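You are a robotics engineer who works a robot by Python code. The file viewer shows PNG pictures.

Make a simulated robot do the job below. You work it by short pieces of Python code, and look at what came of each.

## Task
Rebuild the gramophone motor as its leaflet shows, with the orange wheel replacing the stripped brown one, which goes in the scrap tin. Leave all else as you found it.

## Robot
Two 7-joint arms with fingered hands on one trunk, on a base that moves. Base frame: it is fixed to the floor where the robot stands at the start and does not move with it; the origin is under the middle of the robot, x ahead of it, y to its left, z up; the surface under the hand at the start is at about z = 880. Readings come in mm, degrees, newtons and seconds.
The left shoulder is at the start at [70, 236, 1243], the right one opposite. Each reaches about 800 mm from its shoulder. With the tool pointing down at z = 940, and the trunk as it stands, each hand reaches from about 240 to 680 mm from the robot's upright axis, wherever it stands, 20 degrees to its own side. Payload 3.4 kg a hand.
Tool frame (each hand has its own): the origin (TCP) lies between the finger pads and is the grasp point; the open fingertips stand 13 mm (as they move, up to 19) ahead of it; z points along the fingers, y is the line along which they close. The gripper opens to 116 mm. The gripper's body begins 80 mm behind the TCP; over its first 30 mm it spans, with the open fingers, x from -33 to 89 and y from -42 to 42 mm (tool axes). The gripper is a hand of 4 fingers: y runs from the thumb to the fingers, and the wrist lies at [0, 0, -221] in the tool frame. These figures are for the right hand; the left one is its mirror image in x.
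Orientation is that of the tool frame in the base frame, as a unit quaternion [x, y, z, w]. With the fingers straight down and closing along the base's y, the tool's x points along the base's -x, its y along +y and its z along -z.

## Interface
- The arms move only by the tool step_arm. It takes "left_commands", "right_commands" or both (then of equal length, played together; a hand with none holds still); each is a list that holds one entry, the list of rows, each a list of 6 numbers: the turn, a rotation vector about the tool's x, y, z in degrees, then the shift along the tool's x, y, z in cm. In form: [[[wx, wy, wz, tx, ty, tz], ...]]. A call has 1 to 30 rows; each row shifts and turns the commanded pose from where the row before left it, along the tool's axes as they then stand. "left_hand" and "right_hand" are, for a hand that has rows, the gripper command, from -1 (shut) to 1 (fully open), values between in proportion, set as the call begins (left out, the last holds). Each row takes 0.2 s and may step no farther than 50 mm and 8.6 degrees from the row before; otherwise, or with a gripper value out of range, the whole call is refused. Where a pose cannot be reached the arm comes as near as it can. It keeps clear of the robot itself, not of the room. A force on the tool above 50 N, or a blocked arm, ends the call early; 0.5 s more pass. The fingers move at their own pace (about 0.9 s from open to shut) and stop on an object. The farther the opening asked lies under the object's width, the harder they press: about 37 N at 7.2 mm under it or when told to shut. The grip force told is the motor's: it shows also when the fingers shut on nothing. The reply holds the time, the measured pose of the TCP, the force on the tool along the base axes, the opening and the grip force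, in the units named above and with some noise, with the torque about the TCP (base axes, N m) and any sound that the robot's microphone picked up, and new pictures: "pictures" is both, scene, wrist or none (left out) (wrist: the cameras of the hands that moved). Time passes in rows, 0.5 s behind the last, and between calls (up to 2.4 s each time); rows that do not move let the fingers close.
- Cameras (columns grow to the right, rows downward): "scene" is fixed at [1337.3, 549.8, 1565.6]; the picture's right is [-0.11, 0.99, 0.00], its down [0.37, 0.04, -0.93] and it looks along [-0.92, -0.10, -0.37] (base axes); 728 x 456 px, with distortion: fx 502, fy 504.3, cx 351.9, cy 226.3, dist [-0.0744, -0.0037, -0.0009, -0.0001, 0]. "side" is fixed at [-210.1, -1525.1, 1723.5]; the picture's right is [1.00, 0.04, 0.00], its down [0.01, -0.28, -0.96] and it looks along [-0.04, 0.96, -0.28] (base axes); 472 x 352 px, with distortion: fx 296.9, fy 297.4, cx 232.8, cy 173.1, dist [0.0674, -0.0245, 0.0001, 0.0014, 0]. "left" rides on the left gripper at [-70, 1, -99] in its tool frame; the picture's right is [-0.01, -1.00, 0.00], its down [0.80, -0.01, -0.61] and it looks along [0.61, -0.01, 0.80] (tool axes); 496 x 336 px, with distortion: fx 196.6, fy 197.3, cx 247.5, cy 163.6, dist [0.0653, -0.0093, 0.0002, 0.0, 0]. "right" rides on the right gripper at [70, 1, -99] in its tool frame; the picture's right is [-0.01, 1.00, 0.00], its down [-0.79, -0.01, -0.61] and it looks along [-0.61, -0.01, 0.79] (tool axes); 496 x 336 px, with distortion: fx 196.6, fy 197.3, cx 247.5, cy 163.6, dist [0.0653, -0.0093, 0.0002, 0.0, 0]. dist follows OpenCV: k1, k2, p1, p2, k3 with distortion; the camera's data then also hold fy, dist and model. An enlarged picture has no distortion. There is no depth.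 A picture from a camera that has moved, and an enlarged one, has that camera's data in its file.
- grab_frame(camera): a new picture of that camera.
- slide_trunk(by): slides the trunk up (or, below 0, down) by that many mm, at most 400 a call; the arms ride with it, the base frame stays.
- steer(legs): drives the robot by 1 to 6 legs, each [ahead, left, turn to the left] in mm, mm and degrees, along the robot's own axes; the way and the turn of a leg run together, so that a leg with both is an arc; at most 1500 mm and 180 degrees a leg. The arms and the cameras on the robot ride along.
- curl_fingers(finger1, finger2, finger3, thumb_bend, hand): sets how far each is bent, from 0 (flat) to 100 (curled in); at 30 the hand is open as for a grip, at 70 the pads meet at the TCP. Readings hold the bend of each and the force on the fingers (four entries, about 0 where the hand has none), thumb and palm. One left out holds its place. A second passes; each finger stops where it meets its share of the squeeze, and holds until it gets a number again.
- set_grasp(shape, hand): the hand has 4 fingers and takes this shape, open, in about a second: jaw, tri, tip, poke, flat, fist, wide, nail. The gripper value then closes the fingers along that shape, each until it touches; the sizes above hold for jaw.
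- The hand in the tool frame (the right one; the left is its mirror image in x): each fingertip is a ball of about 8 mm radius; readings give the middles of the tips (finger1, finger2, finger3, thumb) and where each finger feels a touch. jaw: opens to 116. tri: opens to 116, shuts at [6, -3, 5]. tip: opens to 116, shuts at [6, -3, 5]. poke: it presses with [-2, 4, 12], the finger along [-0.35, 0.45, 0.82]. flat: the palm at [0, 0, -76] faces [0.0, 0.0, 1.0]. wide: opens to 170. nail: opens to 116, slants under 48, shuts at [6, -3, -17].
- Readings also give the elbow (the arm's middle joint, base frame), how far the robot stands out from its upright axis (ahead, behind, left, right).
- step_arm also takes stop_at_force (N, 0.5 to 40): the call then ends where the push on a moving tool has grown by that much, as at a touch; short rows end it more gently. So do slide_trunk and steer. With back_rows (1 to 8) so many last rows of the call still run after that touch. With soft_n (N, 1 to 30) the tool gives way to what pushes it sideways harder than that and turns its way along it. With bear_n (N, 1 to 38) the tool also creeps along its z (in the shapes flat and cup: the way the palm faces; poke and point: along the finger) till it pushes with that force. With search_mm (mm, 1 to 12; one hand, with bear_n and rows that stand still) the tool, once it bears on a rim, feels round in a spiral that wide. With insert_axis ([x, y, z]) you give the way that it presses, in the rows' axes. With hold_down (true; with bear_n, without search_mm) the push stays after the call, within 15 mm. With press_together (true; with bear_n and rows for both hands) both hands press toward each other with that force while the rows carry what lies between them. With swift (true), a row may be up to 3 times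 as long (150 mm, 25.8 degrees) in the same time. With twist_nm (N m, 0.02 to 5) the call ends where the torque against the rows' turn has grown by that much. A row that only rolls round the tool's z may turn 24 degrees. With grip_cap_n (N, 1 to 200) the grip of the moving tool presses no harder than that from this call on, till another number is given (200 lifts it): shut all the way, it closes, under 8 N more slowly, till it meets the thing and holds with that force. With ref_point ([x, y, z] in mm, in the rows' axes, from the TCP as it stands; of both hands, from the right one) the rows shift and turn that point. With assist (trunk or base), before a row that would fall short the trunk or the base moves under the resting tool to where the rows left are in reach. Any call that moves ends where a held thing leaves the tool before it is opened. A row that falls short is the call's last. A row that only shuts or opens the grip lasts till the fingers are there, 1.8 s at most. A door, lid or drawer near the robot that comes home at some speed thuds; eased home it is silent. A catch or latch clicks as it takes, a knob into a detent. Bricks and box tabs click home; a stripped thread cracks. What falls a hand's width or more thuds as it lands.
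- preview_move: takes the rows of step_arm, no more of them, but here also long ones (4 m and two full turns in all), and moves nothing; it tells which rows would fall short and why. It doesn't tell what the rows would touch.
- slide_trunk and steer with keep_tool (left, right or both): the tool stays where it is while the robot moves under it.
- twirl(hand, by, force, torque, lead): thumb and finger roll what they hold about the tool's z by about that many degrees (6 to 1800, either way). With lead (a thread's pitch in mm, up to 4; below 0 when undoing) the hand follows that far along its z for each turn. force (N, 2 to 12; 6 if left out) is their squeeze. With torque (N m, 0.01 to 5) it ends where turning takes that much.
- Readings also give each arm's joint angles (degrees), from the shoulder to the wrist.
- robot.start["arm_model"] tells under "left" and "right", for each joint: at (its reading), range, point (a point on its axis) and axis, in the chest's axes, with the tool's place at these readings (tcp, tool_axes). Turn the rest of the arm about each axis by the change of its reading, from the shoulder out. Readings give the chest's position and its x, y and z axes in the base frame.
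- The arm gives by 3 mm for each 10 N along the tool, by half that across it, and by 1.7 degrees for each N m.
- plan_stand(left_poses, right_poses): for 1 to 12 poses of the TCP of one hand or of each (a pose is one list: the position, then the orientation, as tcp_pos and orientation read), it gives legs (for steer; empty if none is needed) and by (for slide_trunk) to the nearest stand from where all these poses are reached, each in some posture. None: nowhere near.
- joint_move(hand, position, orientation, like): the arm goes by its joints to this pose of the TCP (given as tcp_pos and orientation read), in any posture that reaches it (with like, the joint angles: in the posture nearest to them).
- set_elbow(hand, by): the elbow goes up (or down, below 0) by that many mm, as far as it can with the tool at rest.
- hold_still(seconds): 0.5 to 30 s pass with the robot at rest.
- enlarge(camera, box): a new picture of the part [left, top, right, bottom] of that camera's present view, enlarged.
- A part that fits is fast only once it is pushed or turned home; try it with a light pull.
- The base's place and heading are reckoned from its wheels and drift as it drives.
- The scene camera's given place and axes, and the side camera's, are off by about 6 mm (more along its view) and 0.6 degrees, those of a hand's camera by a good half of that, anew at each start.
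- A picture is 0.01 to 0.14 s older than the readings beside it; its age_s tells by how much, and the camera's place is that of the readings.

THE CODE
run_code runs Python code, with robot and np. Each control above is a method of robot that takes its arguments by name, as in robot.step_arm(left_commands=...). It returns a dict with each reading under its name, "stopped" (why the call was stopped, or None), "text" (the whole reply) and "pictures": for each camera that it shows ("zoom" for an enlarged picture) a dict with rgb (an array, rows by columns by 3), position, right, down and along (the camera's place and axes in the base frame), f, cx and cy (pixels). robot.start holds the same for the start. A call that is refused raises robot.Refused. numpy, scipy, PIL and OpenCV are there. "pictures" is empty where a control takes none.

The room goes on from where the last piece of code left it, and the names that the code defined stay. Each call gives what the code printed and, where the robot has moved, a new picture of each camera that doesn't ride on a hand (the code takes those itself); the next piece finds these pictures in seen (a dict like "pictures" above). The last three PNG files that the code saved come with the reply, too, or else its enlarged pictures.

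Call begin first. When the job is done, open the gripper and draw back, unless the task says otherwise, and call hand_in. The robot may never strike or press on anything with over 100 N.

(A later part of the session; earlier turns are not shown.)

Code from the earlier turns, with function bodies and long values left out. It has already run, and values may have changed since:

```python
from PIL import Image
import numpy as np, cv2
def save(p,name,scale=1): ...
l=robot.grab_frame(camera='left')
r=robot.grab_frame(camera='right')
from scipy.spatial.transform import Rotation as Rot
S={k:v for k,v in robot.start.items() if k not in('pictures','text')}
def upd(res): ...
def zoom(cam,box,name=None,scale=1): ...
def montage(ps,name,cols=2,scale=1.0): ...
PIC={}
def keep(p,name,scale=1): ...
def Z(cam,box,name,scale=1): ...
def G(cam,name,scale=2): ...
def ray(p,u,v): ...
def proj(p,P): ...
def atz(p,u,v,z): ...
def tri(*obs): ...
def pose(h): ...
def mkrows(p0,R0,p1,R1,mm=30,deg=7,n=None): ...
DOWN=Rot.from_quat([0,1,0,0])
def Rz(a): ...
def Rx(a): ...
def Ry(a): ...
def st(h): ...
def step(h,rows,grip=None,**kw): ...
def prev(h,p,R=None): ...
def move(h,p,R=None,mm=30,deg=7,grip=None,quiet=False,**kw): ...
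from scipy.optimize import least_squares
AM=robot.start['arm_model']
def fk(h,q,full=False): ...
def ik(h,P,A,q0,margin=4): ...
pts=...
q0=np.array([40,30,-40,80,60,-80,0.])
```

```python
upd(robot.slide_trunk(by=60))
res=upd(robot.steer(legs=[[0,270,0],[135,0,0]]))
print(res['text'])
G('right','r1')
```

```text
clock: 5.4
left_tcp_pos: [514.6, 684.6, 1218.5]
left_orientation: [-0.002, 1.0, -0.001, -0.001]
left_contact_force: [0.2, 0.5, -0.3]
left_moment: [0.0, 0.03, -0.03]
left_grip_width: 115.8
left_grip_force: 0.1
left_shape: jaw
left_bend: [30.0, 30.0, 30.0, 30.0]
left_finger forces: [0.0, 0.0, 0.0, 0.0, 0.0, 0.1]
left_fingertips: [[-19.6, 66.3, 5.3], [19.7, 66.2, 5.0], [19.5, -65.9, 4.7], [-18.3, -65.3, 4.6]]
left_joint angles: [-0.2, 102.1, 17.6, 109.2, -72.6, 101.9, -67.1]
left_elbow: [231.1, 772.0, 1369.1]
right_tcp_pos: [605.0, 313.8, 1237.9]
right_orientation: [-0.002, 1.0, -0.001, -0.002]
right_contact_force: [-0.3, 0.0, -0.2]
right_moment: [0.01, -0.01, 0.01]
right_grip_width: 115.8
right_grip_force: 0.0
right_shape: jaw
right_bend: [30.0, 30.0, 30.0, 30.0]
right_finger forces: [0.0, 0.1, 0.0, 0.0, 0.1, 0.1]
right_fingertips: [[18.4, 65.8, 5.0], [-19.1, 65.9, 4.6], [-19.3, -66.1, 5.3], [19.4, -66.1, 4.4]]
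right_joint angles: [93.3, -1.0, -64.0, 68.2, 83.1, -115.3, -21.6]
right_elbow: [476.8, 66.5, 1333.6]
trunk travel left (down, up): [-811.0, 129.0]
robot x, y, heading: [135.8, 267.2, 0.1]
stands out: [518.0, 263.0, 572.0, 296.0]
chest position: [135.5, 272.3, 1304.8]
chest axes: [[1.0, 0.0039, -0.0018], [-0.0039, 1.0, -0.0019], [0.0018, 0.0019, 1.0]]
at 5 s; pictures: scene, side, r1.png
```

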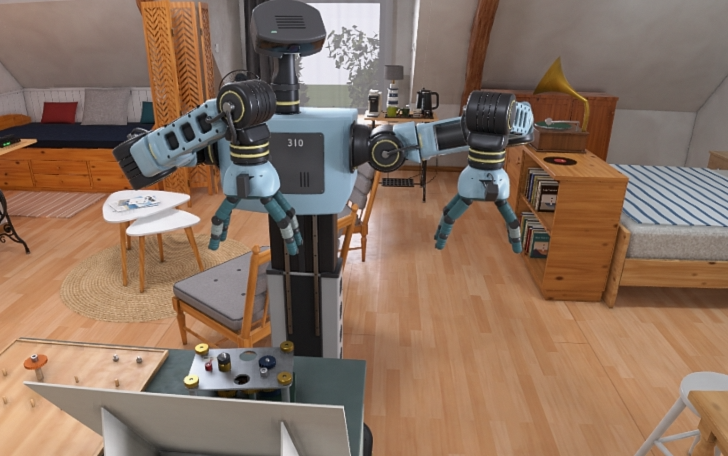

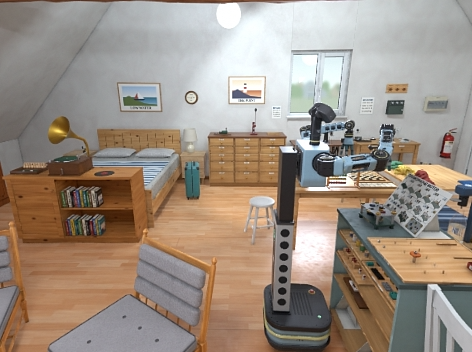

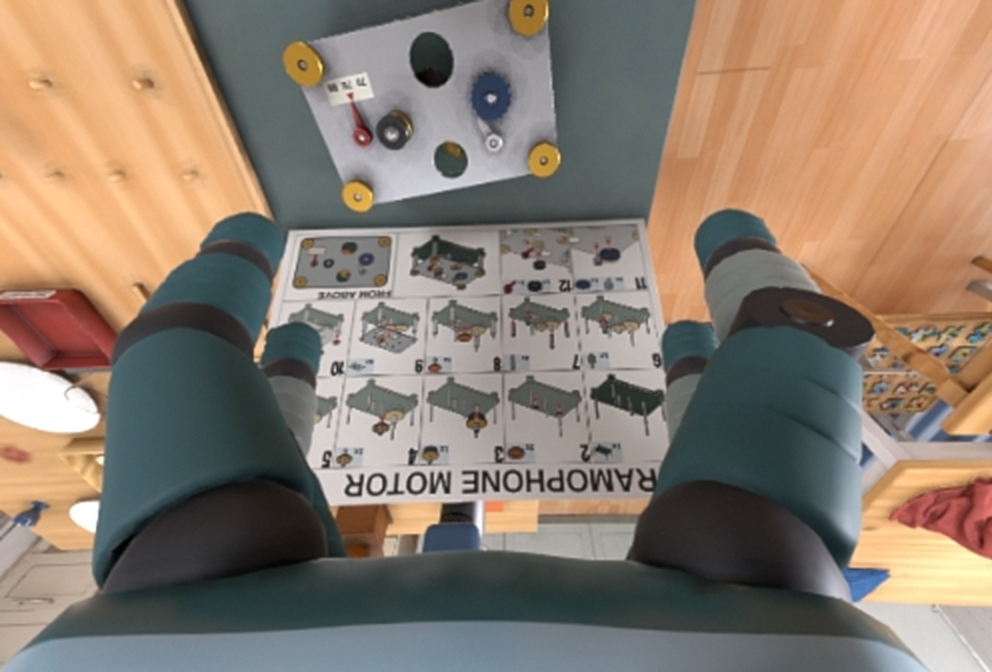

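```python
def Zr(cam,box,name,scale=2):
    z=zoom(cam,box); im=Image.fromarray(z['rgb'][::-1,::-1]); im=im.resize((int(im.width*scale),int(im.height*scale)),Image.LANCZOS); im.save(name+'.png')
Z('right',[130,0,290,108],'top0',2)
Zr('right',[245,108,330,166],'lf1')
Zr('right',[138,105,248,180],'lf2')
```

```text
at 5 s; pictures: top0.png, lf1.png, lf2.png
```

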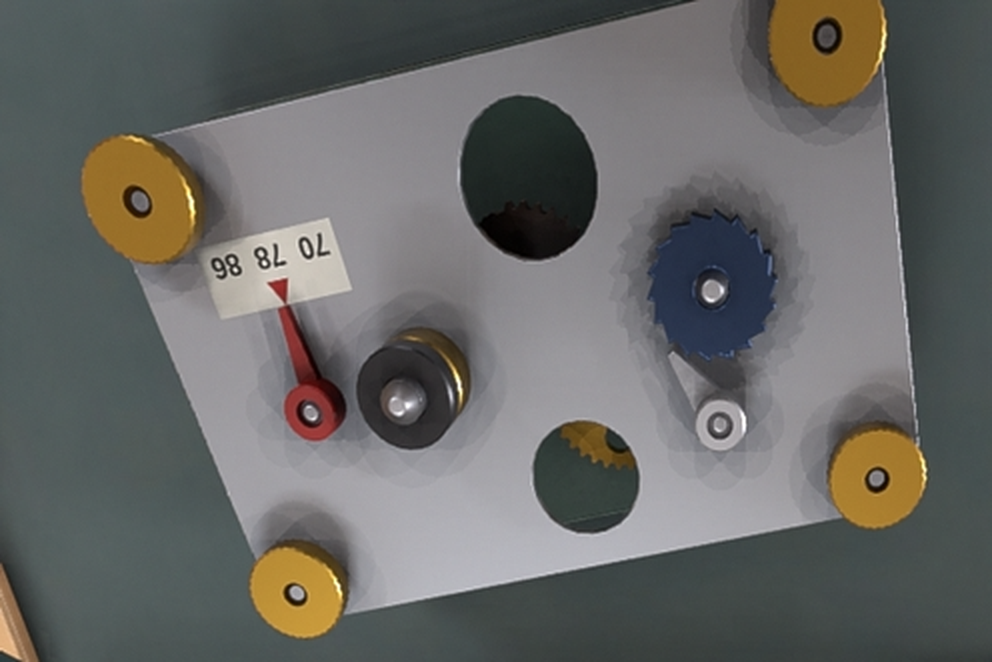

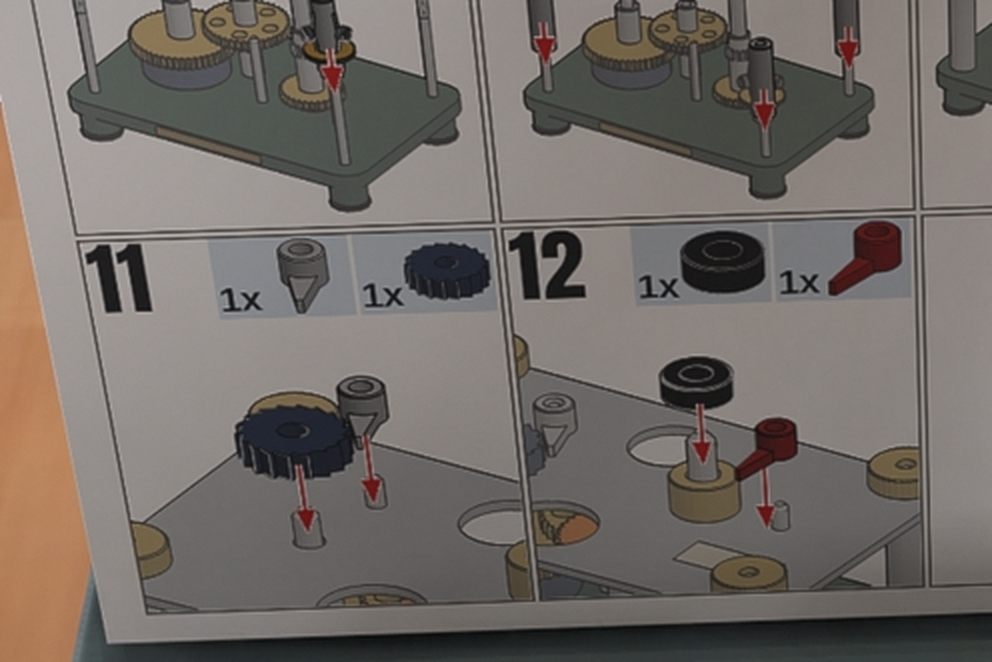

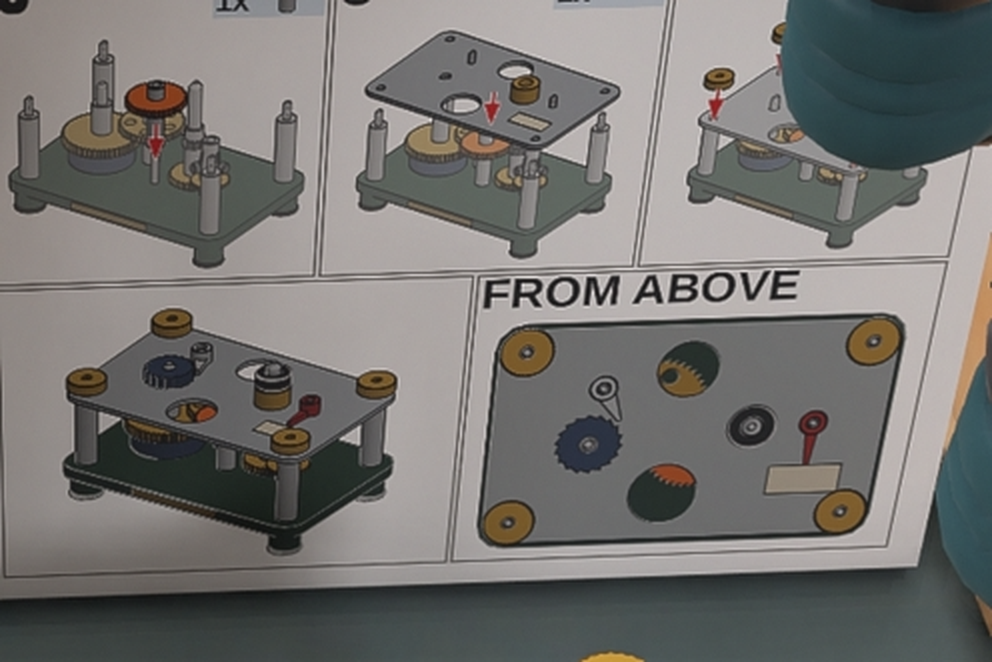

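```python
Zr('right',[245,140,335,235],'lf1',2.6)
Zr('right',[160,140,255,235],'lf2',2.6)
Zr('right',[200,142,260,190],'lf3')
```

```text
at 5 s; pictures: lf1.png, lf2.png, lf3.png
```

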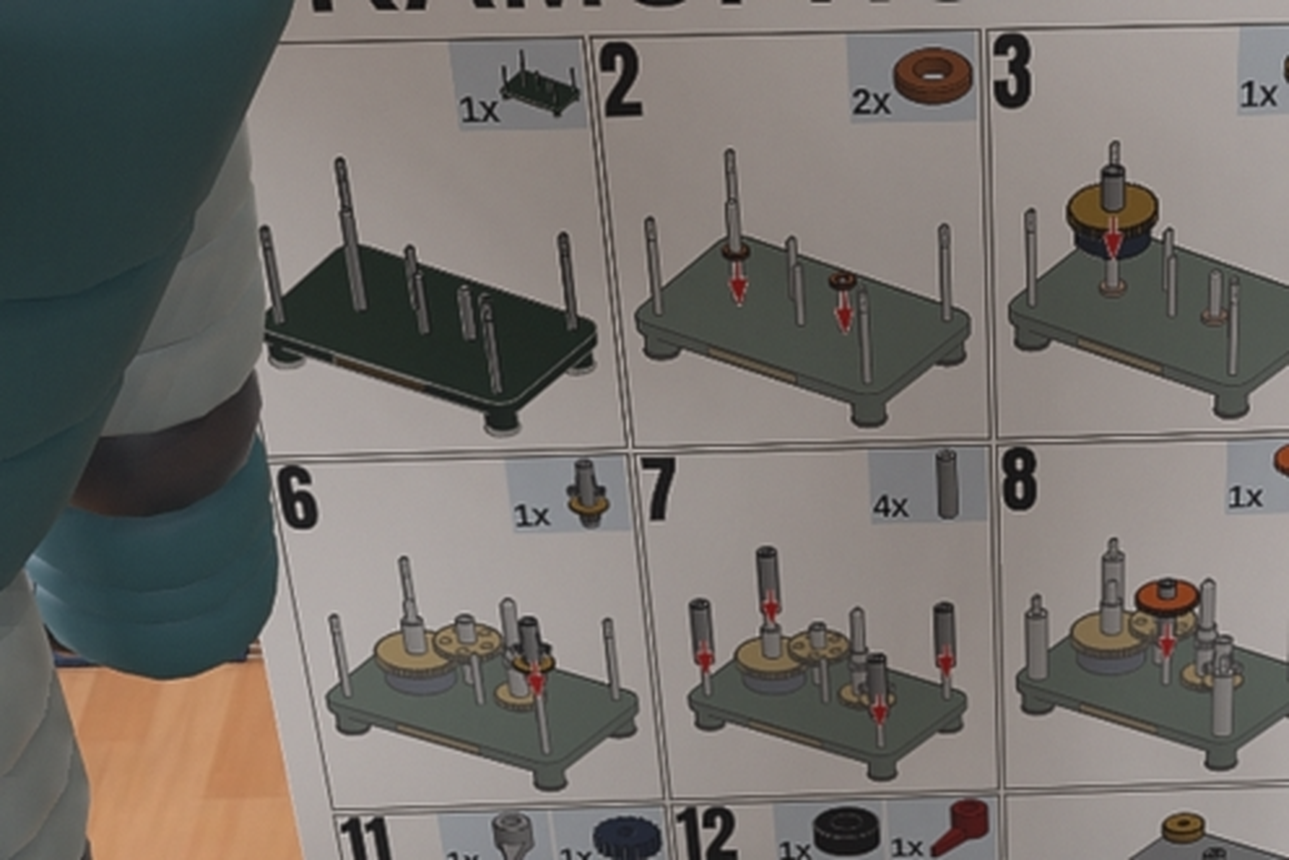

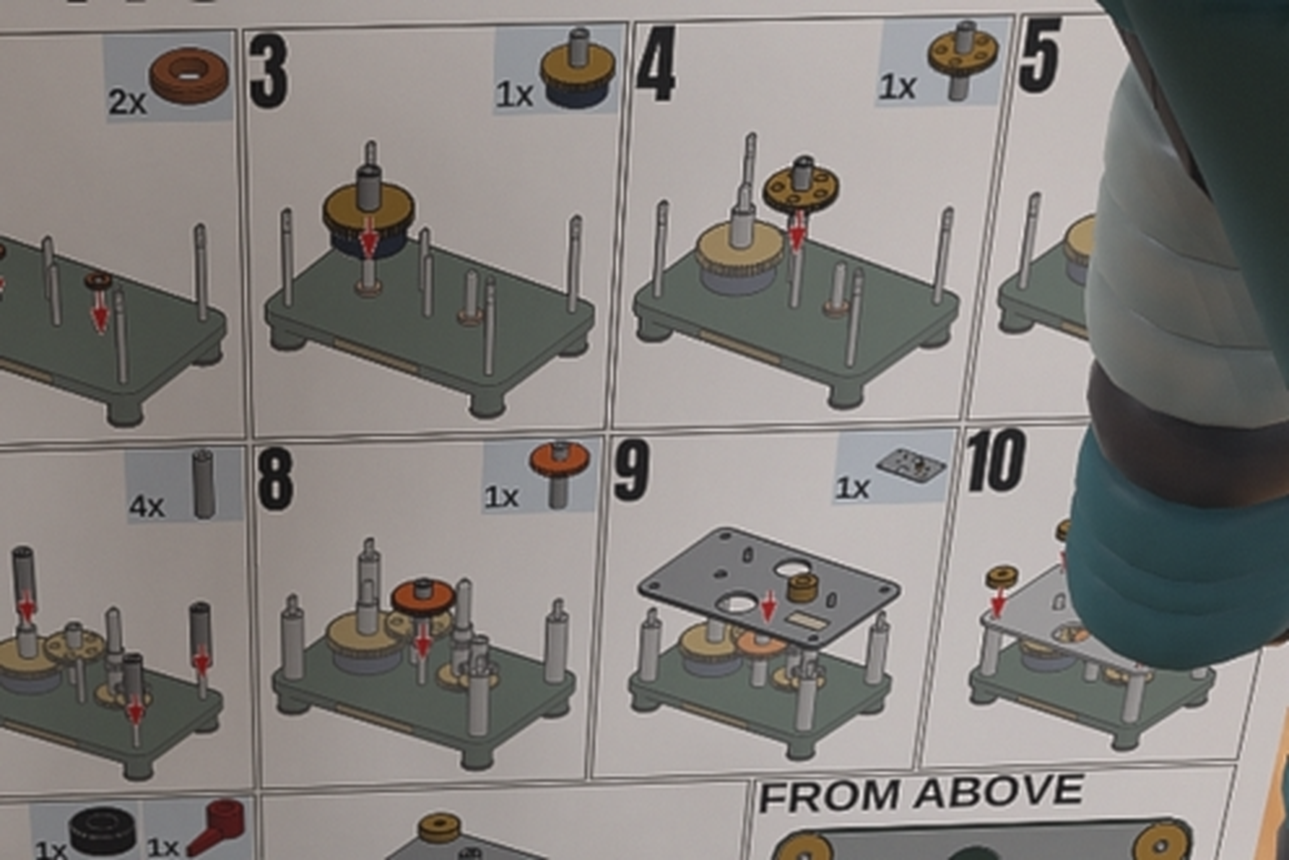

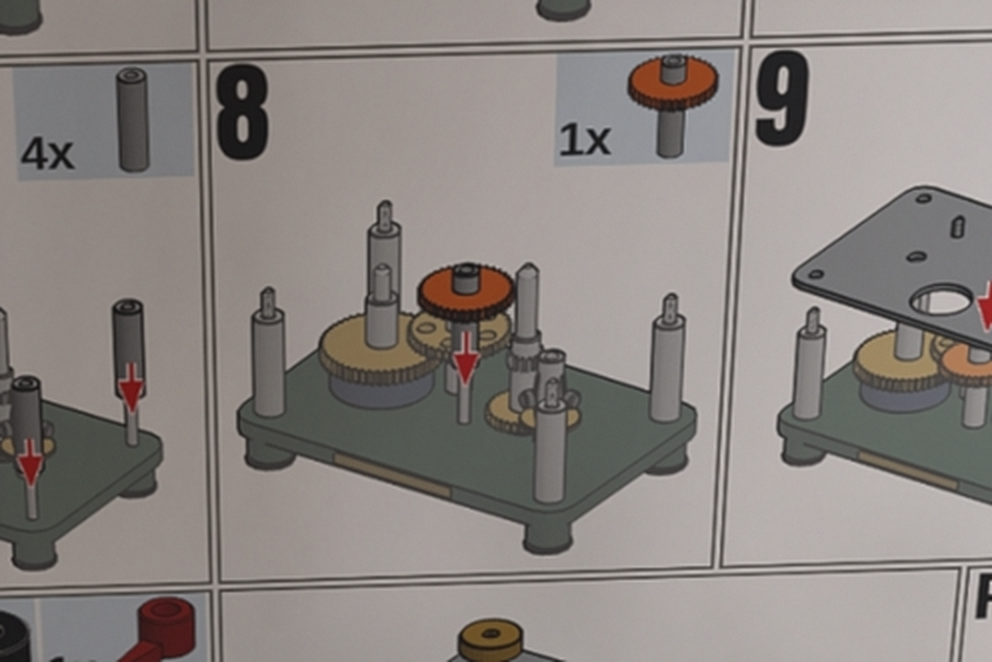

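```python
move('right',[610,264,1120],DOWN)
print(S['right_joint angles'],S['chest position'])
G('right','r2')
NUT={'FR':np.array([580.2,174.9,993.]),'FL':np.array([551.2,336.2,994.]),'BR':np.array([674.7,192.5,994.]),'BL':np.array([645.4,353.4,995.])}
def Zat(cam,P,name=None,half=41,scale=2,ref=None):
    if ref is None: ref=robot.grab_frame(camera=cam)['pictures'][cam]
    ref=dict(ref);ref['scale']=1
    u,v=proj(ref,P);H,W=ref['rgb'].shape[:2];hv=half*H/W
    u=np.clip(u,half,W-half);v=np.clip(v,hv,H-hv)
    z=zoom(cam,[u-half,v-hv,u+half,v+hv])
    return keep(z,name,scale) if name else z
zs=[Zat('right',P,ref=PIC['r2']) for P in NUT.values()]
montage(zs,'m.png')
```

```text
right p=[ 611.1  265.1 1114.8] ypr=[ 0.23  0.23 -0.11] F=[-0.6, 0.2, 0.0] M=[-0.02, 0.03, 0.05] w=115.8 gf=0.1 stop=None
[87.5, 14.9, -82.5, 84.7, 86.9, -96.6, -20.6] [136.6, 270.9, 1313.0]
at 7 s; pictures: scene, side, r2.png, m.png
```

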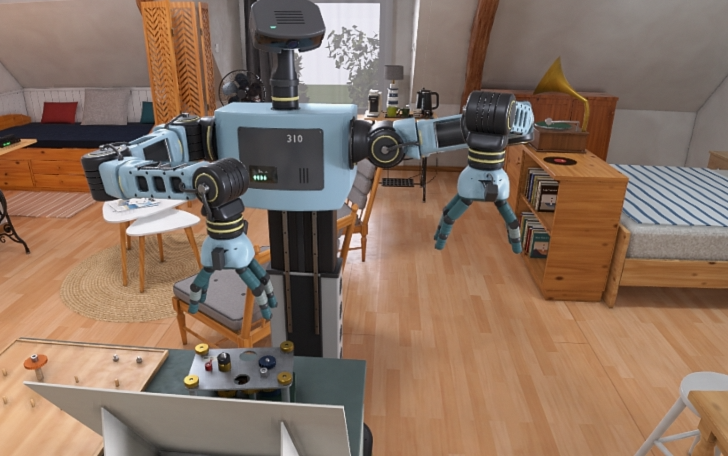

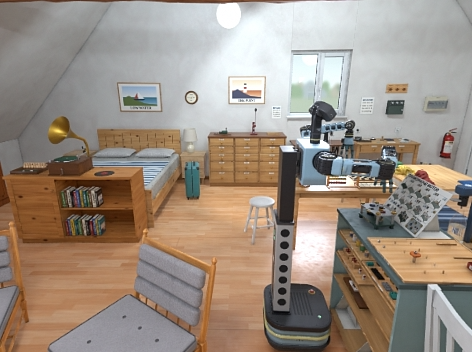

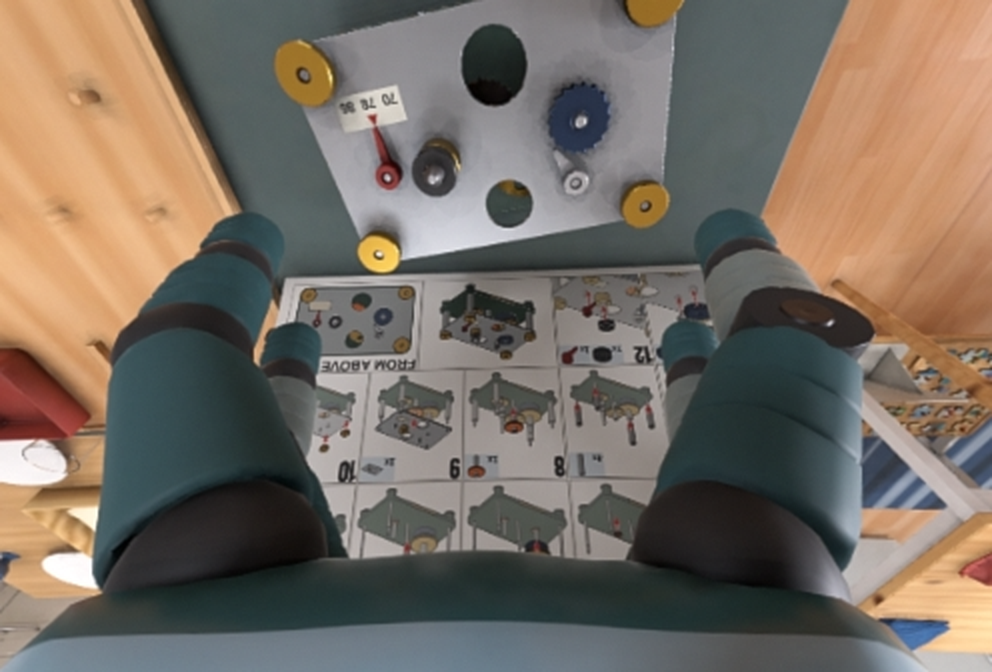

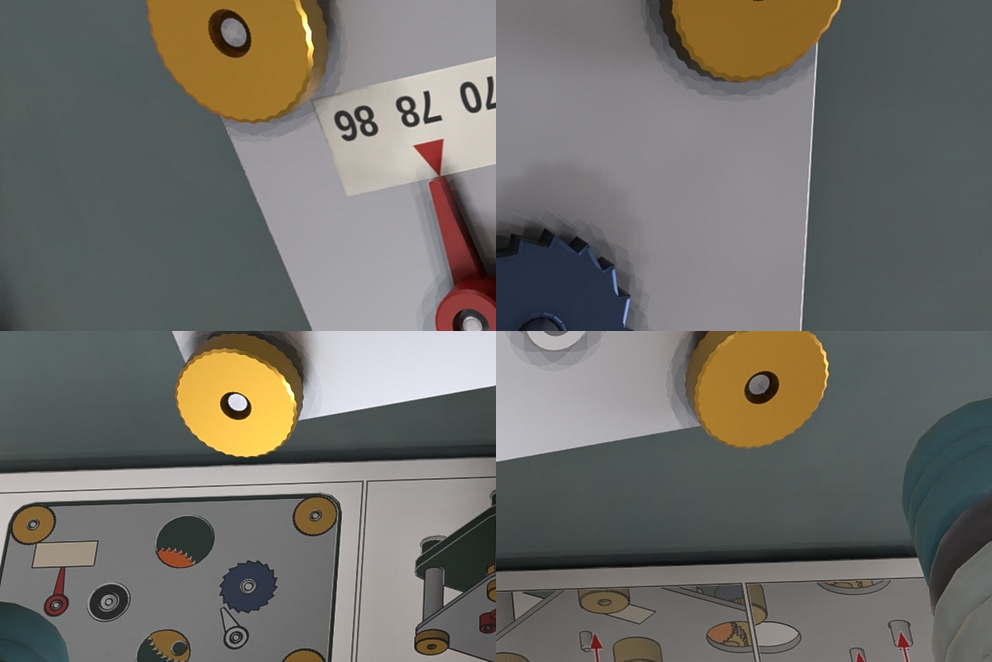

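```python
def still(t=0.5):
    return upd(robot.hold_still(seconds=t))
for i in range(4):
    still(); print(st('right'),S['chest position'])
for n,uv in dict(FR=(303,75),BR=(378,254),BL=(645,205)).items(): print(n,atz('r2',*uv,993))
for n,uv in dict(FR=(138,201),FL=(827,36),BR=(296,593),BL=(877,479)).items(): print(n,atz('top0',*uv,993))
print(tri(('r2',303,75),('top0',138,201)),tri(('r2',378,254),('top0',296,593)),tri(('r2',645,205),('top0',877,479)))
def nuthole(z):
    hsv=cv2.cvtColor(z['rgb'],cv2.COLOR_RGB2HSV)
    m=((hsv[...,0]>10)&(hsv[...,0]<35)&(hsv[...,1]>80)&(hsv[...,2]>105)).astype(np.uint8)
    cs,hi=cv2.findContours(m,cv2.RETR_CCOMP,cv2.CHAIN_APPROX_NONE)
    best=None
    for c,hh in zip(cs,hi[0] if hi is not None else []):
        if hh[3]>=0 and len(c)>25:
            e=cv2.fitEllipse(c);a=cv2.contourArea(c)
            if a/(np.pi*e[1][0]*e[1][1]/4)>0.9 and cv2.contourArea(cs[hh[3]])>8*a and (best is None or a>best[0]): best=(a,e)
    return best
for z in zs: print(nuthole(z))
```

```text
right p=[ 611.3  264.3 1116.1] ypr=[ 0.23  0.23 -0.11] F=[-0.2, 1.3, 0.5] M=[-0.01, 0.03, -0.03] w=115.8 gf=0.0 stop=None [136.6, 271.1, 1313.0]
right p=[ 611.2  264.6 1116.3] ypr=[ 0.23  0.23 -0.11] F=[0.4, -0.3, -0.3] M=[0.0, 0.04, -0.01] w=115.8 gf=0.1 stop=None [136.5, 271.3, 1313.0]
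right p=[ 611.2  264.6 1116.3] ypr=[ 0.23  0.23 -0.11] F=[0.1, 0.5, 0.5] M=[0.01, 0.01, -0.01] w=115.8 gf=0.0 stop=None [136.5, 271.3, 1313.0]
right p=[ 611.2  264.6 1116.3] ypr=[ 0.23  0.23 -0.11] F=[0.4, -0.6, 0.0] M=[0.01, -0.01, -0.01] w=115.8 gf=0.0 stop=None [136.5, 271.3, 1313.0]
FR [561.27 176.92 993.  ]
BR [651.95 193.69 993.  ]
BL [622.38 351.23 993.  ]
FR [561.63 176.38 993.  ]
FL [531.91 335.68 993.  ]
BR [653.75 193.58 993.  ]
BL [624.2  352.99 993.  ]
(array([563.91, 165.27, 964.79]), [0.19, 0.19]) (array([657.55, 189.87, 981.96]), [0.15, 0.15]) (array([625.79, 354.07, 985.1 ]), [0.49, 0.49])
(1636.5, ((229.3107452392578, 32.987586975097656), (39.329872131347656, 53.04340362548828), 147.23031616210938))
None
(679.0, ((235.29150390625, 74.34729766845703), (26.4531192779541, 32.76783752441406), 119.35738372802734))
(916.5, ((265.3340759277344, 56.06663131713867), (30.58371925354004, 38.24253463745117), 49.864322662353516))
at 9 s; pictures: scene, side
```

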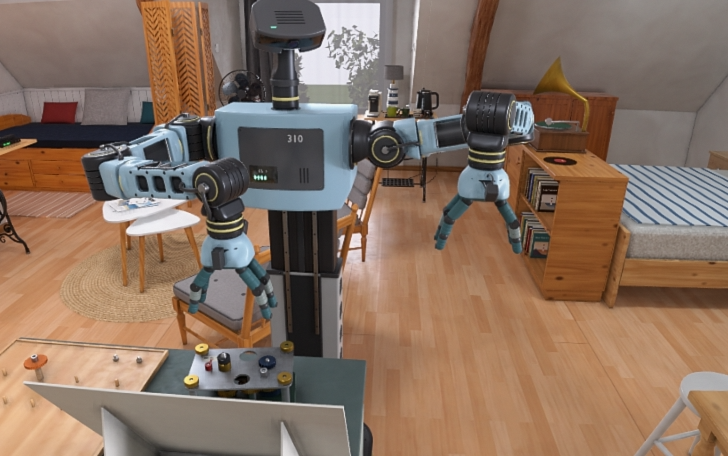

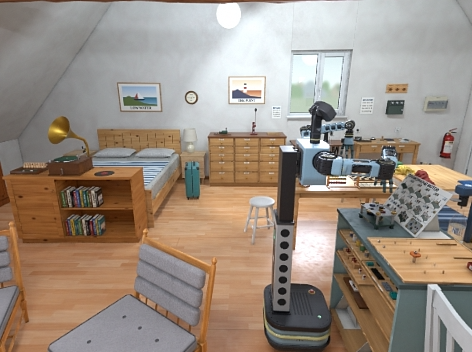

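```python
def goto(h,p,R=None,mm=30,deg=7,tol=0.35,it=3,grip=None,quiet=False,**kw):
    p=np.array(p,float)
    if R is None: R=pose(h)[1]
    res=move(h,p,R,mm,deg,grip=grip,quiet=True,**kw)
    if not res['stopped']:
        for i in range(it):
            still(0.5)
            p0,R0=pose(h)
            if np.linalg.norm(p0-p)<tol and np.degrees((R0.inv()*R).magnitude())<0.2: break
            if np.linalg.norm(p0-p)>15: print('FAR OFF',res['text'][:200]); break
            res=move(h,p,R,quiet=True)
            if res['stopped']: break
        else: still(0.5)
    if not quiet or res['stopped']: print(st(h),res['stopped'])
    return res
NUT={'FR':np.array([561.5,175,988.]),'FL':np.array([532,336,988.]),'BR':np.array([655,192,988.]),'BL':np.array([625,353,988.])}
OBS={'right':[],'left':[]}
def obs_nuts(cam):
    ref=robot.grab_frame(camera=cam)['pictures'][cam]; out=[]
    for n,P in NUT.items():
        u,v=proj(ref,P)
        if not(8<u<488 and 8<v<328): continue
        z=Zat(cam,P,ref=ref); b=nuthole(z)
        if b is None: continue
        uv=b[1][0]; X=atz(z,*uv,P[2])
        if np.linalg.norm(X-P)<15:
            zz={k:v for k,v in z.items() if k!='rgb'}
            OBS[cam].append((n,zz,uv)); out.append((n,X.round(1)[:2].tolist()))
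    print(out)
C=np.array([593,264,1110.])
for yaw,off in [(0,-15),(45,-15),(90,-15),(135,-15),(90,10),(0,-40),(-45,-15),(-90,-15),(-130,-15),(-60,-30)]:
    res=goto('right',C+Rz(yaw).apply([off,0,0]),Rz(yaw)*DOWN,deg=8,it=1); print(S['right_joint angles'])
    obs_nuts('right')
```

```text
right p=[ 578.   261.1 1111.3] ypr=[ 0.11 -0.11  0.23] F=[0.6, -0.4, 0.1] M=[-0.01, -0.01, 0.0] w=115.8 gf=0.1 stop=None None
[87.0, 18.2, -81.7, 94.1, 87.5, -97.2, -14.3]
[('FR', [562.5, 173.3]), ('FL', [532.6, 334.5]), ('BR', [656.0, 190.5]), ('BL', [626.1, 352.1])]
right p=[ 582.   253.6 1110.9] ypr=[44.92 -0.11 -0.04] F=[-0.9, -1.4, 0.5] M=[-0.03, 0.01, -0.01] w=115.8 gf=0.0 stop=None None
[86.7, 19.8, -82.1, 94.4, 87.1, -96.8, -60.4]
[('FR', [562.5, 170.7]), ('FL', [532.6, 331.4]), ('BR', [655.5, 188.0]), ('BL', [625.7, 348.9])]
right p=[ 592.4  249.2 1110.8] ypr=[90.    0.   -0.32] F=[0.9, -0.3, 1.3] M=[-0.03, -0.03, -0.01] w=115.8 gf=0.0 stop=None None
[86.4, 19.9, -81.8, 92.9, 86.4, -97.0, -107.3]
[('FL', [536.6, 332.7]), ('BR', [659.9, 188.8]), ('BL', [629.9, 350.2])]
right p=[ 604.   254.8 1108.8] ypr=[135.18  -0.21   0.09] F=[0.0, -0.5, -0.4] M=[-0.01, 0.02, -0.03] w=115.8 gf=0.1 stop=None None
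[87.6, 18.1, -82.6, 88.6, 87.7, -96.4, -154.6]
[('FR', [569.7, 173.1]), ('FL', [539.4, 334.2]), ('BL', [632.6, 351.4])]
right p=[ 594.4  273.1 1111.5] ypr=[89.92  0.    0.  ] F=[-0.1, -1.1, 0.6] M=[-0.03, 0.01, 0.0] w=115.8 gf=0.0 stop=None None
[85.7, 14.9, -81.5, 88.4, 85.5, -97.1, -106.7]
[('FL', [537.2, 333.9]), ('BL', [630.6, 351.2])]
right p=[ 553.7  263.  1110.7] ypr=[0.   0.23 0.23] F=[0.5, 0.1, 0.2] M=[0.01, 0.05, -0.04] w=115.8 gf=0.1 stop=None None
[83.9, 19.2, -78.9, 100.0, 86.0, -99.5, -10.0]
[('FR', [561.9, 173.4]), ('FL', [531.9, 334.6]), ('BR', [655.2, 190.7]), ('BL', [625.3, 352.1])]
right p=[ 582.3  275.  1110.2] ypr=[-45.03   0.47  -0.07] F=[-0.4, 0.7, -0.5] M=[0.04, 0.03, 0.0] w=115.8 gf=0.0 stop=None None
[82.9, 15.0, -77.4, 90.8, 83.5, -100.5, 29.8]
[('FR', [561.6, 176.1]), ('BR', [655.5, 193.4]), ('BL', [625.2, 355.7])]
right p=[ 592.6  278.2 1110.8] ypr=[-90.16   0.08  -0.08] F=[0.0, 0.3, -0.4] M=[-0.03, 0.01, -0.01] w=115.8 gf=0.1 stop=None None
[82.3, 13.3, -76.4, 87.8, 81.9, -101.2, 73.2]
[('FR', [564.9, 178.0]), ('FL', [535.0, 339.7]), ('BR', [658.4, 195.3])]
right p=[ 602.   273.  1108.3] ypr=[-130.2     0.21    0.1 ] F=[-0.3, 0.8, 0.4] M=[0.03, 0.02, 0.02] w=115.8 gf=0.1 stop=None None
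[80.9, 13.0, -75.0, 86.0, 79.9, -101.9, 111.1]
[('FR', [567.2, 178.1]), ('FL', [537.6, 339.6]), ('BR', [660.6, 195.5])]
right p=[ 579.6  291.7 1109.4] ypr=[-59.84   0.06   0.1 ] F=[-0.3, 0.0, -0.7] M=[0.03, 0.02, -0.03] w=115.8 gf=0.0 stop=None None
[83.4, 12.1, -78.4, 89.2, 83.2, -99.8, 45.9]
[('FR', [561.7, 177.5]), ('FL', [531.3, 339.1]), ('BR', [655.2, 194.9]), ('BL', [624.8, 356.7])]
at 43 s; pictures: scene, side, 123_zoom.png, 124_zoom.png, 125_zoom.png
```

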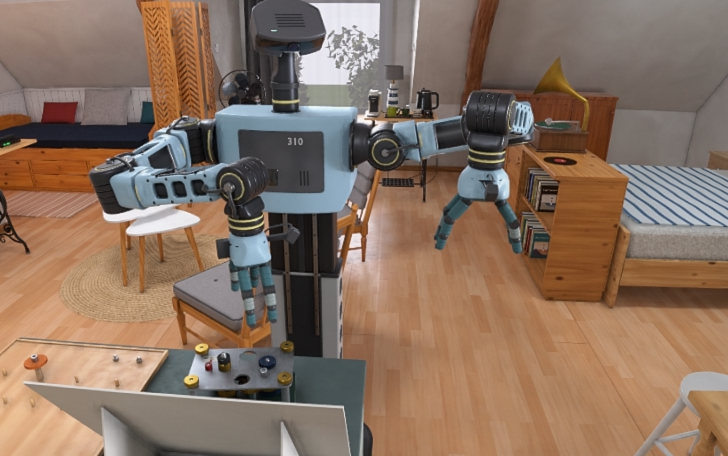

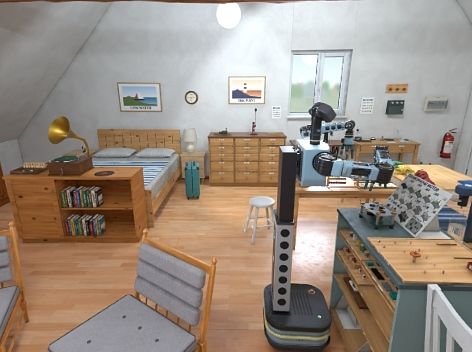

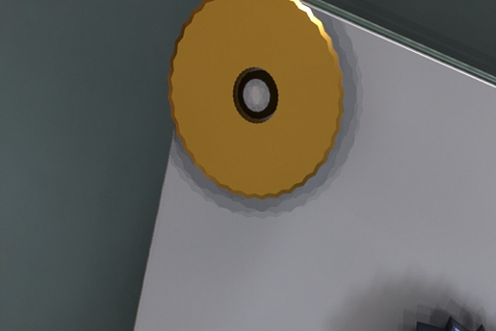

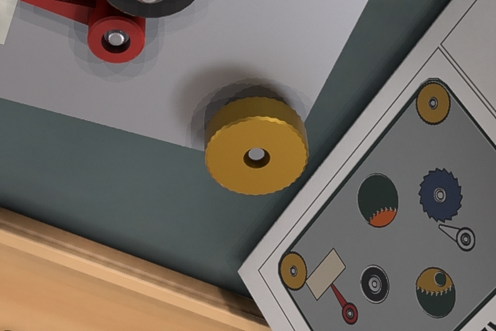

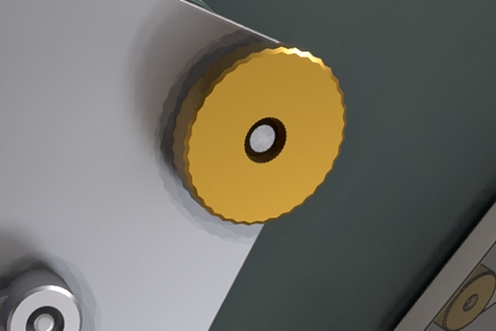

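```python
for p,R in [([560,230,1060],DOWN),([560,330,1060],DOWN),([590,264,1090],Ry(20)*DOWN),([560,264,1090],Ry(-20)*DOWN),([570,264,1100],Rx(20)*DOWN),([570,264,1100],Rx(-20)*DOWN),([590,264,1200],DOWN)]:
    res=goto('right',p,R,deg=8,it=1); obs_nuts('right')
CAL={'right':np.zeros(6),'left':np.zeros(6)}
def corr(p,d):
    q=dict(p);M=np.c_[p['right'],p['down'],p['along']]
    q['position']=np.array(p['position'])+M@d[:3];M2=M@cv2.Rodrigues(np.radians(d[3:6]))[0]
    q['right'],q['down'],q['along']=M2.T;return q
def calib(cam,fixed=False):
    names=list(NUT)
    def f(x):
        r=[]
        for n,z,uv in OBS[cam]:
            P=x[6+3*names.index(n):9+3*names.index(n)];q=corr(z,x[:6])
            r+=list((proj(q,P)-uv)/z['f']*((P-q['position'])@q['along']))
        return np.r_[r,x[:3]*0.05,x[3:6]*0.3]
    s=least_squares(f,np.r_[np.zeros(6),np.concatenate([NUT[n] for n in names])])
    print('cal',s.x[:6],'rms',np.sqrt(np.mean(s.fun[:-6]**2)));print(s.x[6:].reshape(4,3));print(s.fun[:-6].round(1))
    return s.x
x=calib('right')
```

```text
right p=[ 560.6  229.6 1060.7] ypr=[-0.23  0.11  0.11] F=[-0.4, -0.5, 0.3] M=[0.0, 0.01, 0.01] w=115.8 gf=0.1 stop=None None
[('FR', [562.1, 173.0]), ('FL', [532.3, 334.4]), ('BR', [655.6, 190.3])]
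right p=[ 559.8  327.7 1059.6] ypr=[-0.23 -0.23  0.  ] F=[0.0, 1.0, -0.1] M=[0.02, 0.02, 0.0] w=115.8 gf=0.1 stop=None None
[('FR', [560.9, 174.6]), ('FL', [531.0, 335.5]), ('BL', [624.5, 353.0])]
right p=[ 590.3  263.  1091.6] ypr=[ 0.12 20.04  0.02] F=[0.0, 0.6, 1.2] M=[-0.01, 0.02, 0.01] w=115.8 gf=0.0 stop=None None
[('FR', [562.5, 173.1]), ('FL', [532.6, 334.6]), ('BR', [656.0, 190.3]), ('BL', [626.1, 352.0])]
right p=[ 559.9  263.6 1089.2] ypr=[  0.08 -20.04  -0.48] F=[0.5, 0.6, -0.3] M=[0.0, 0.0, -0.01] w=115.8 gf=0.0 stop=None None
[('FR', [560.1, 175.3]), ('FL', [530.4, 334.7]), ('BR', [652.7, 192.2]), ('BL', [623.2, 352.1])]
right p=[ 570.9  264.3 1100.4] ypr=[-0.09  0.13 19.7 ] F=[-0.1, -0.1, -0.5] M=[0.02, 0.0, -0.01] w=115.8 gf=0.1 stop=None None
[('FR', [560.8, 174.2]), ('FL', [531.0, 335.5]), ('BL', [624.5, 353.0])]
right p=[ 569.6  263.6 1100.8] ypr=[  0.05   0.36 -19.92] F=[0.8, 1.1, -0.4] M=[0.01, 0.01, 0.0] w=115.8 gf=0.1 stop=None None
[('FR', [563.2, 174.2]), ('FL', [533.3, 335.5]), ('BR', [656.8, 191.4])]
right p=[ 589.5  264.5 1199.2] ypr=[ 0.11 -0.23  0.11] F=[0.1, 0.1, -0.3] M=[0.0, 0.01, 0.01] w=115.8 gf=0.1 stop=None None
[('FR', [561.9, 173.8]), ('FL', [531.9, 334.9]), ('BR', [655.2, 191.0]), ('BL', [625.2, 352.4])]
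cal [-0.12  2.41  1.95  0.01  0.53 -0.65] rms 0.5476614660242813
[[566.68 173.58 985.81]
 [534.15 335.98 985.89]
 [660.33 192.47 986.22]
 [627.98 355.   985.86]]
[ 0.2 -0.8  0.7 -0.7  0.3 -0.7  0.7 -0.9 -0.2  1.6 -0.4  1.7 -0.2  1.6 -0.2  1.5 -0.2 -0.3 -0.1 -0.6 -0.2 -0.2  0.5  0.3  0.1  0.1 -0.   0.3  0.9 -1.1  0.8
 -1.  -0.2 -0.3  0.1 -0.3 -0.3 -0.1  0.1 -0.3  0.7  0.   0.2 -0.2  0.   0.4 -0.4 -0.5 -0.4 -0.4 -0.6 -0.3 -0.2 -0.3 -0.4 -0.  -0.4  0.1  0.8  0.3  1.   1.
  0.3  0.3  0.6  0.8  0.2 -0.1 -0.1 -0.2  0.2 -0.3 -0.4 -0.4 -0.2 -0.3 -0.1 -0.6 -0.4  0.1  0.3 -0.1 -0.   0.4  0.5 -0.1 -0.1  0.4 -0.1  0.8 -0.2  0.2 -0.
  0.4 -0.8  0.4 -1.   0.3 -1.1 -0.2 -0.4 -0.9  0.1 -1.1 -0.5 -0.6 -0.1  0.2  0.4  0.2 -0.1  0.3  0.5  0.3]
at 65 s; pictures: scene, side, 187_zoom.png, 188_zoom.png, 189_zoom.png
```

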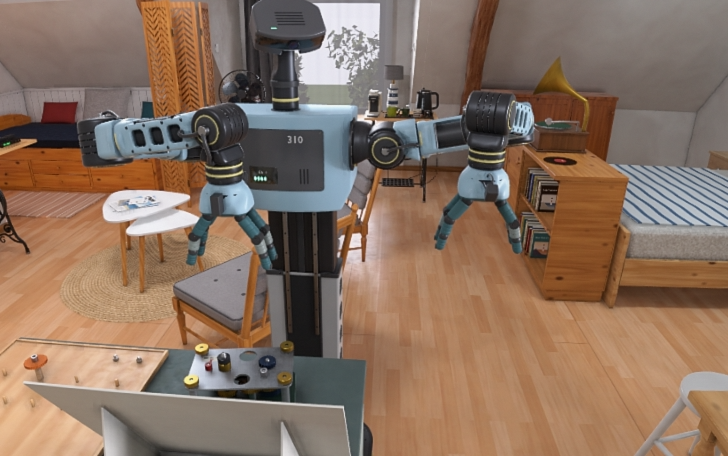

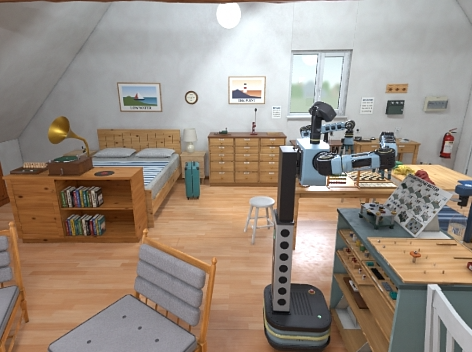

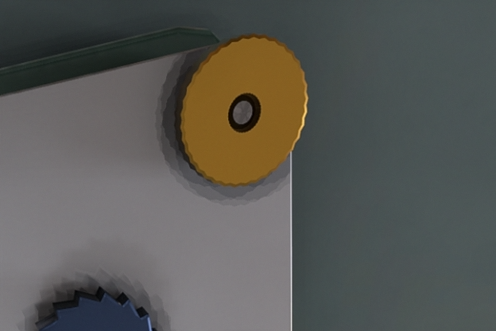

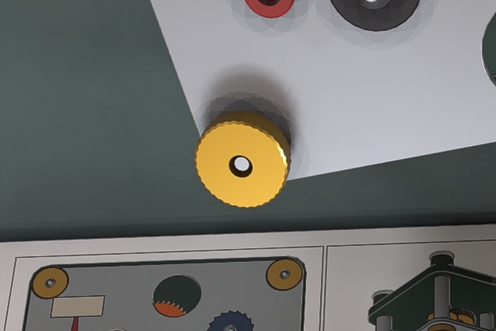

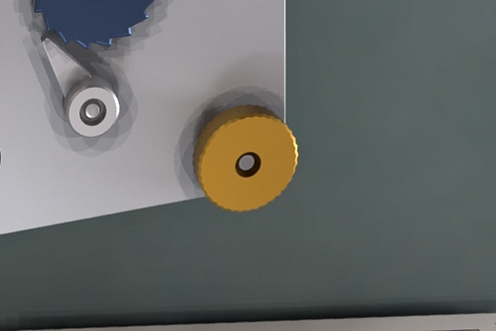

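```python
CAL['right']=x[:6].copy()
for i,n in enumerate(NUT): NUT[n]=x[6+3*i:9+3*i].copy()
def zoom(cam,box,name=None,scale=1):
    z=robot.enlarge(camera=cam,box=[int(round(b)) for b in box])['pictures']['zoom']
    if cam in CAL: z=corr(z,CAL[cam])
    if name: save(z,name,scale)
    return z
def grab(cam):
    p=robot.grab_frame(camera=cam)['pictures'][cam]
    return corr(p,CAL[cam]) if cam in CAL else p
def G(cam,name,scale=2): return keep(grab(cam),name,scale)
def Zat(cam,P,name=None,half=41,scale=2,ref=None):
    if ref is None: ref=grab(cam)
    ref=dict(ref);ref['scale']=1
    u,v=proj(ref,P);H,W=ref['rgb'].shape[:2];hv=half*H/W
    u=np.clip(u,half,W-half);v=np.clip(v,hv,H-hv)
    z=zoom(cam,[u-half,v-hv,u+half,v+hv])
    return keep(z,name,scale) if name else z
goto('right',[540,-80,1060],DOWN,it=1)
G('right','b1'); Zat('right',[505,-30,900],'b1a',half=60); Zat('right',[590,-185,920],'b1b',half=50)
```

```text
right p=[ 540.7  -77.9 1060.9] ypr=[ 0.23  0.12 -0.23] F=[0.0, -0.5, -0.3] M=[0.01, -0.01, -0.05] w=115.8 gf=0.1 stop=None None
at 70 s; pictures: scene, side, b1.png, b1a.png, b1b.png
```

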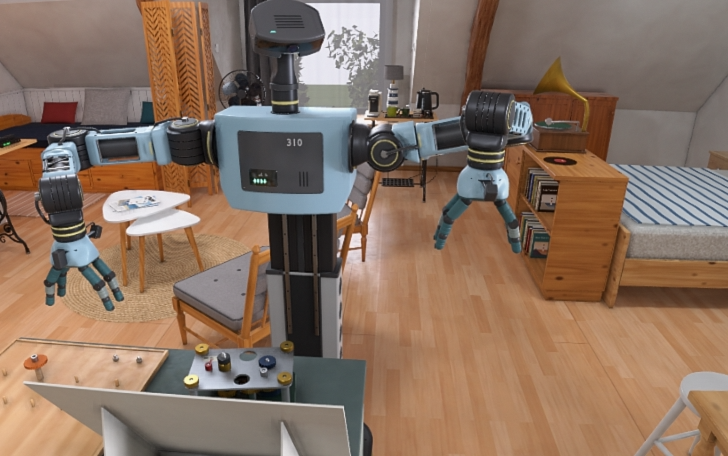

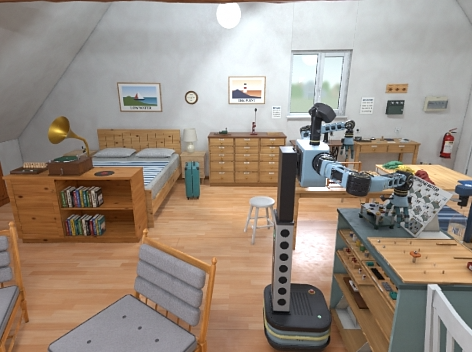

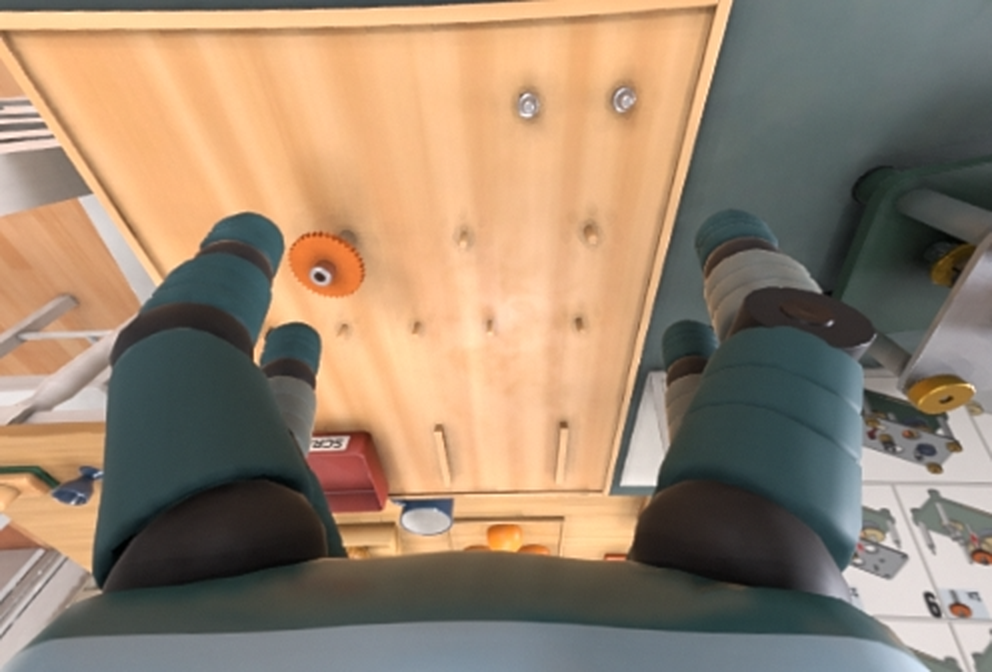

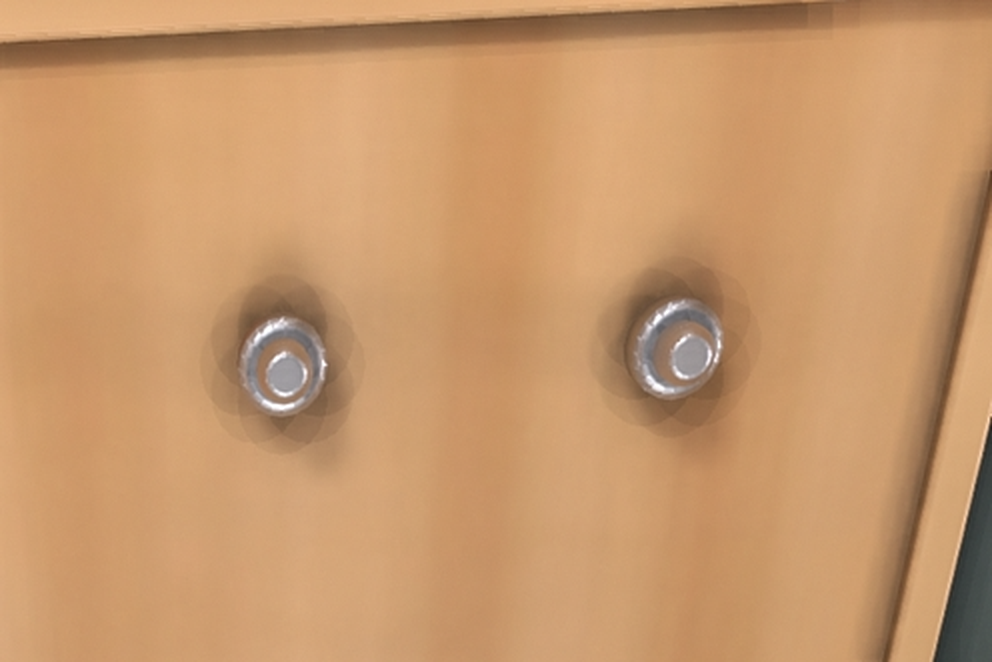

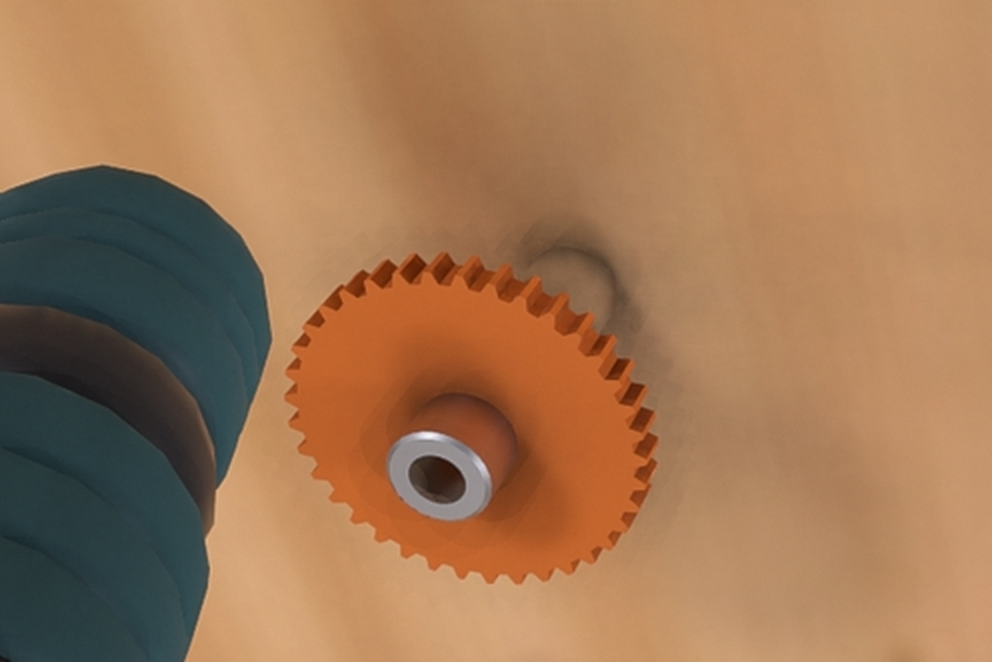

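```python
R=Rz(80)*Ry(-45)*DOWN
print(R.as_matrix())
print(prev('right',[590,90,1000],R))
goto('right',[590,60,1040],R,it=0)
goto('right',[590,90,1000],R,it=1)
G('right','s1'); Zat('right',NUT['FR']-[0,0,8],'s1a',half=35); Zat('right',[605,230,990],'s1b',half=45)
```

```text
[[-0.12 -0.98  0.12]
 [-0.7   0.17  0.7 ]
 [-0.71  0.   -0.71]]
every row is in reach
right fingertips at the last pose, as now bent (base frame): [[523.0, 90.0, 983.0], [528.0, 117.0, 1010.0], [658.0, 94.0, 1010.0], [653.0, 67.0, 983.0]]
right p=[ 590.4   58.6 1038.8] ypr=[ 79.66 -45.     0.16] F=[-0.6, 0.4, 0.1] M=[0.02, -0.02, 0.0] w=115.8 gf=0.1 stop=None None
right p=[ 590.7   89.7 1000.3] ypr=[ 79.66 -45.     0.16] F=[-0.1, 0.4, 0.1] M=[0.01, -0.01, -0.06] w=115.8 gf=0.0 stop=None None
at 77 s; pictures: scene, side, s1.png, s1a.png, s1b.png
```

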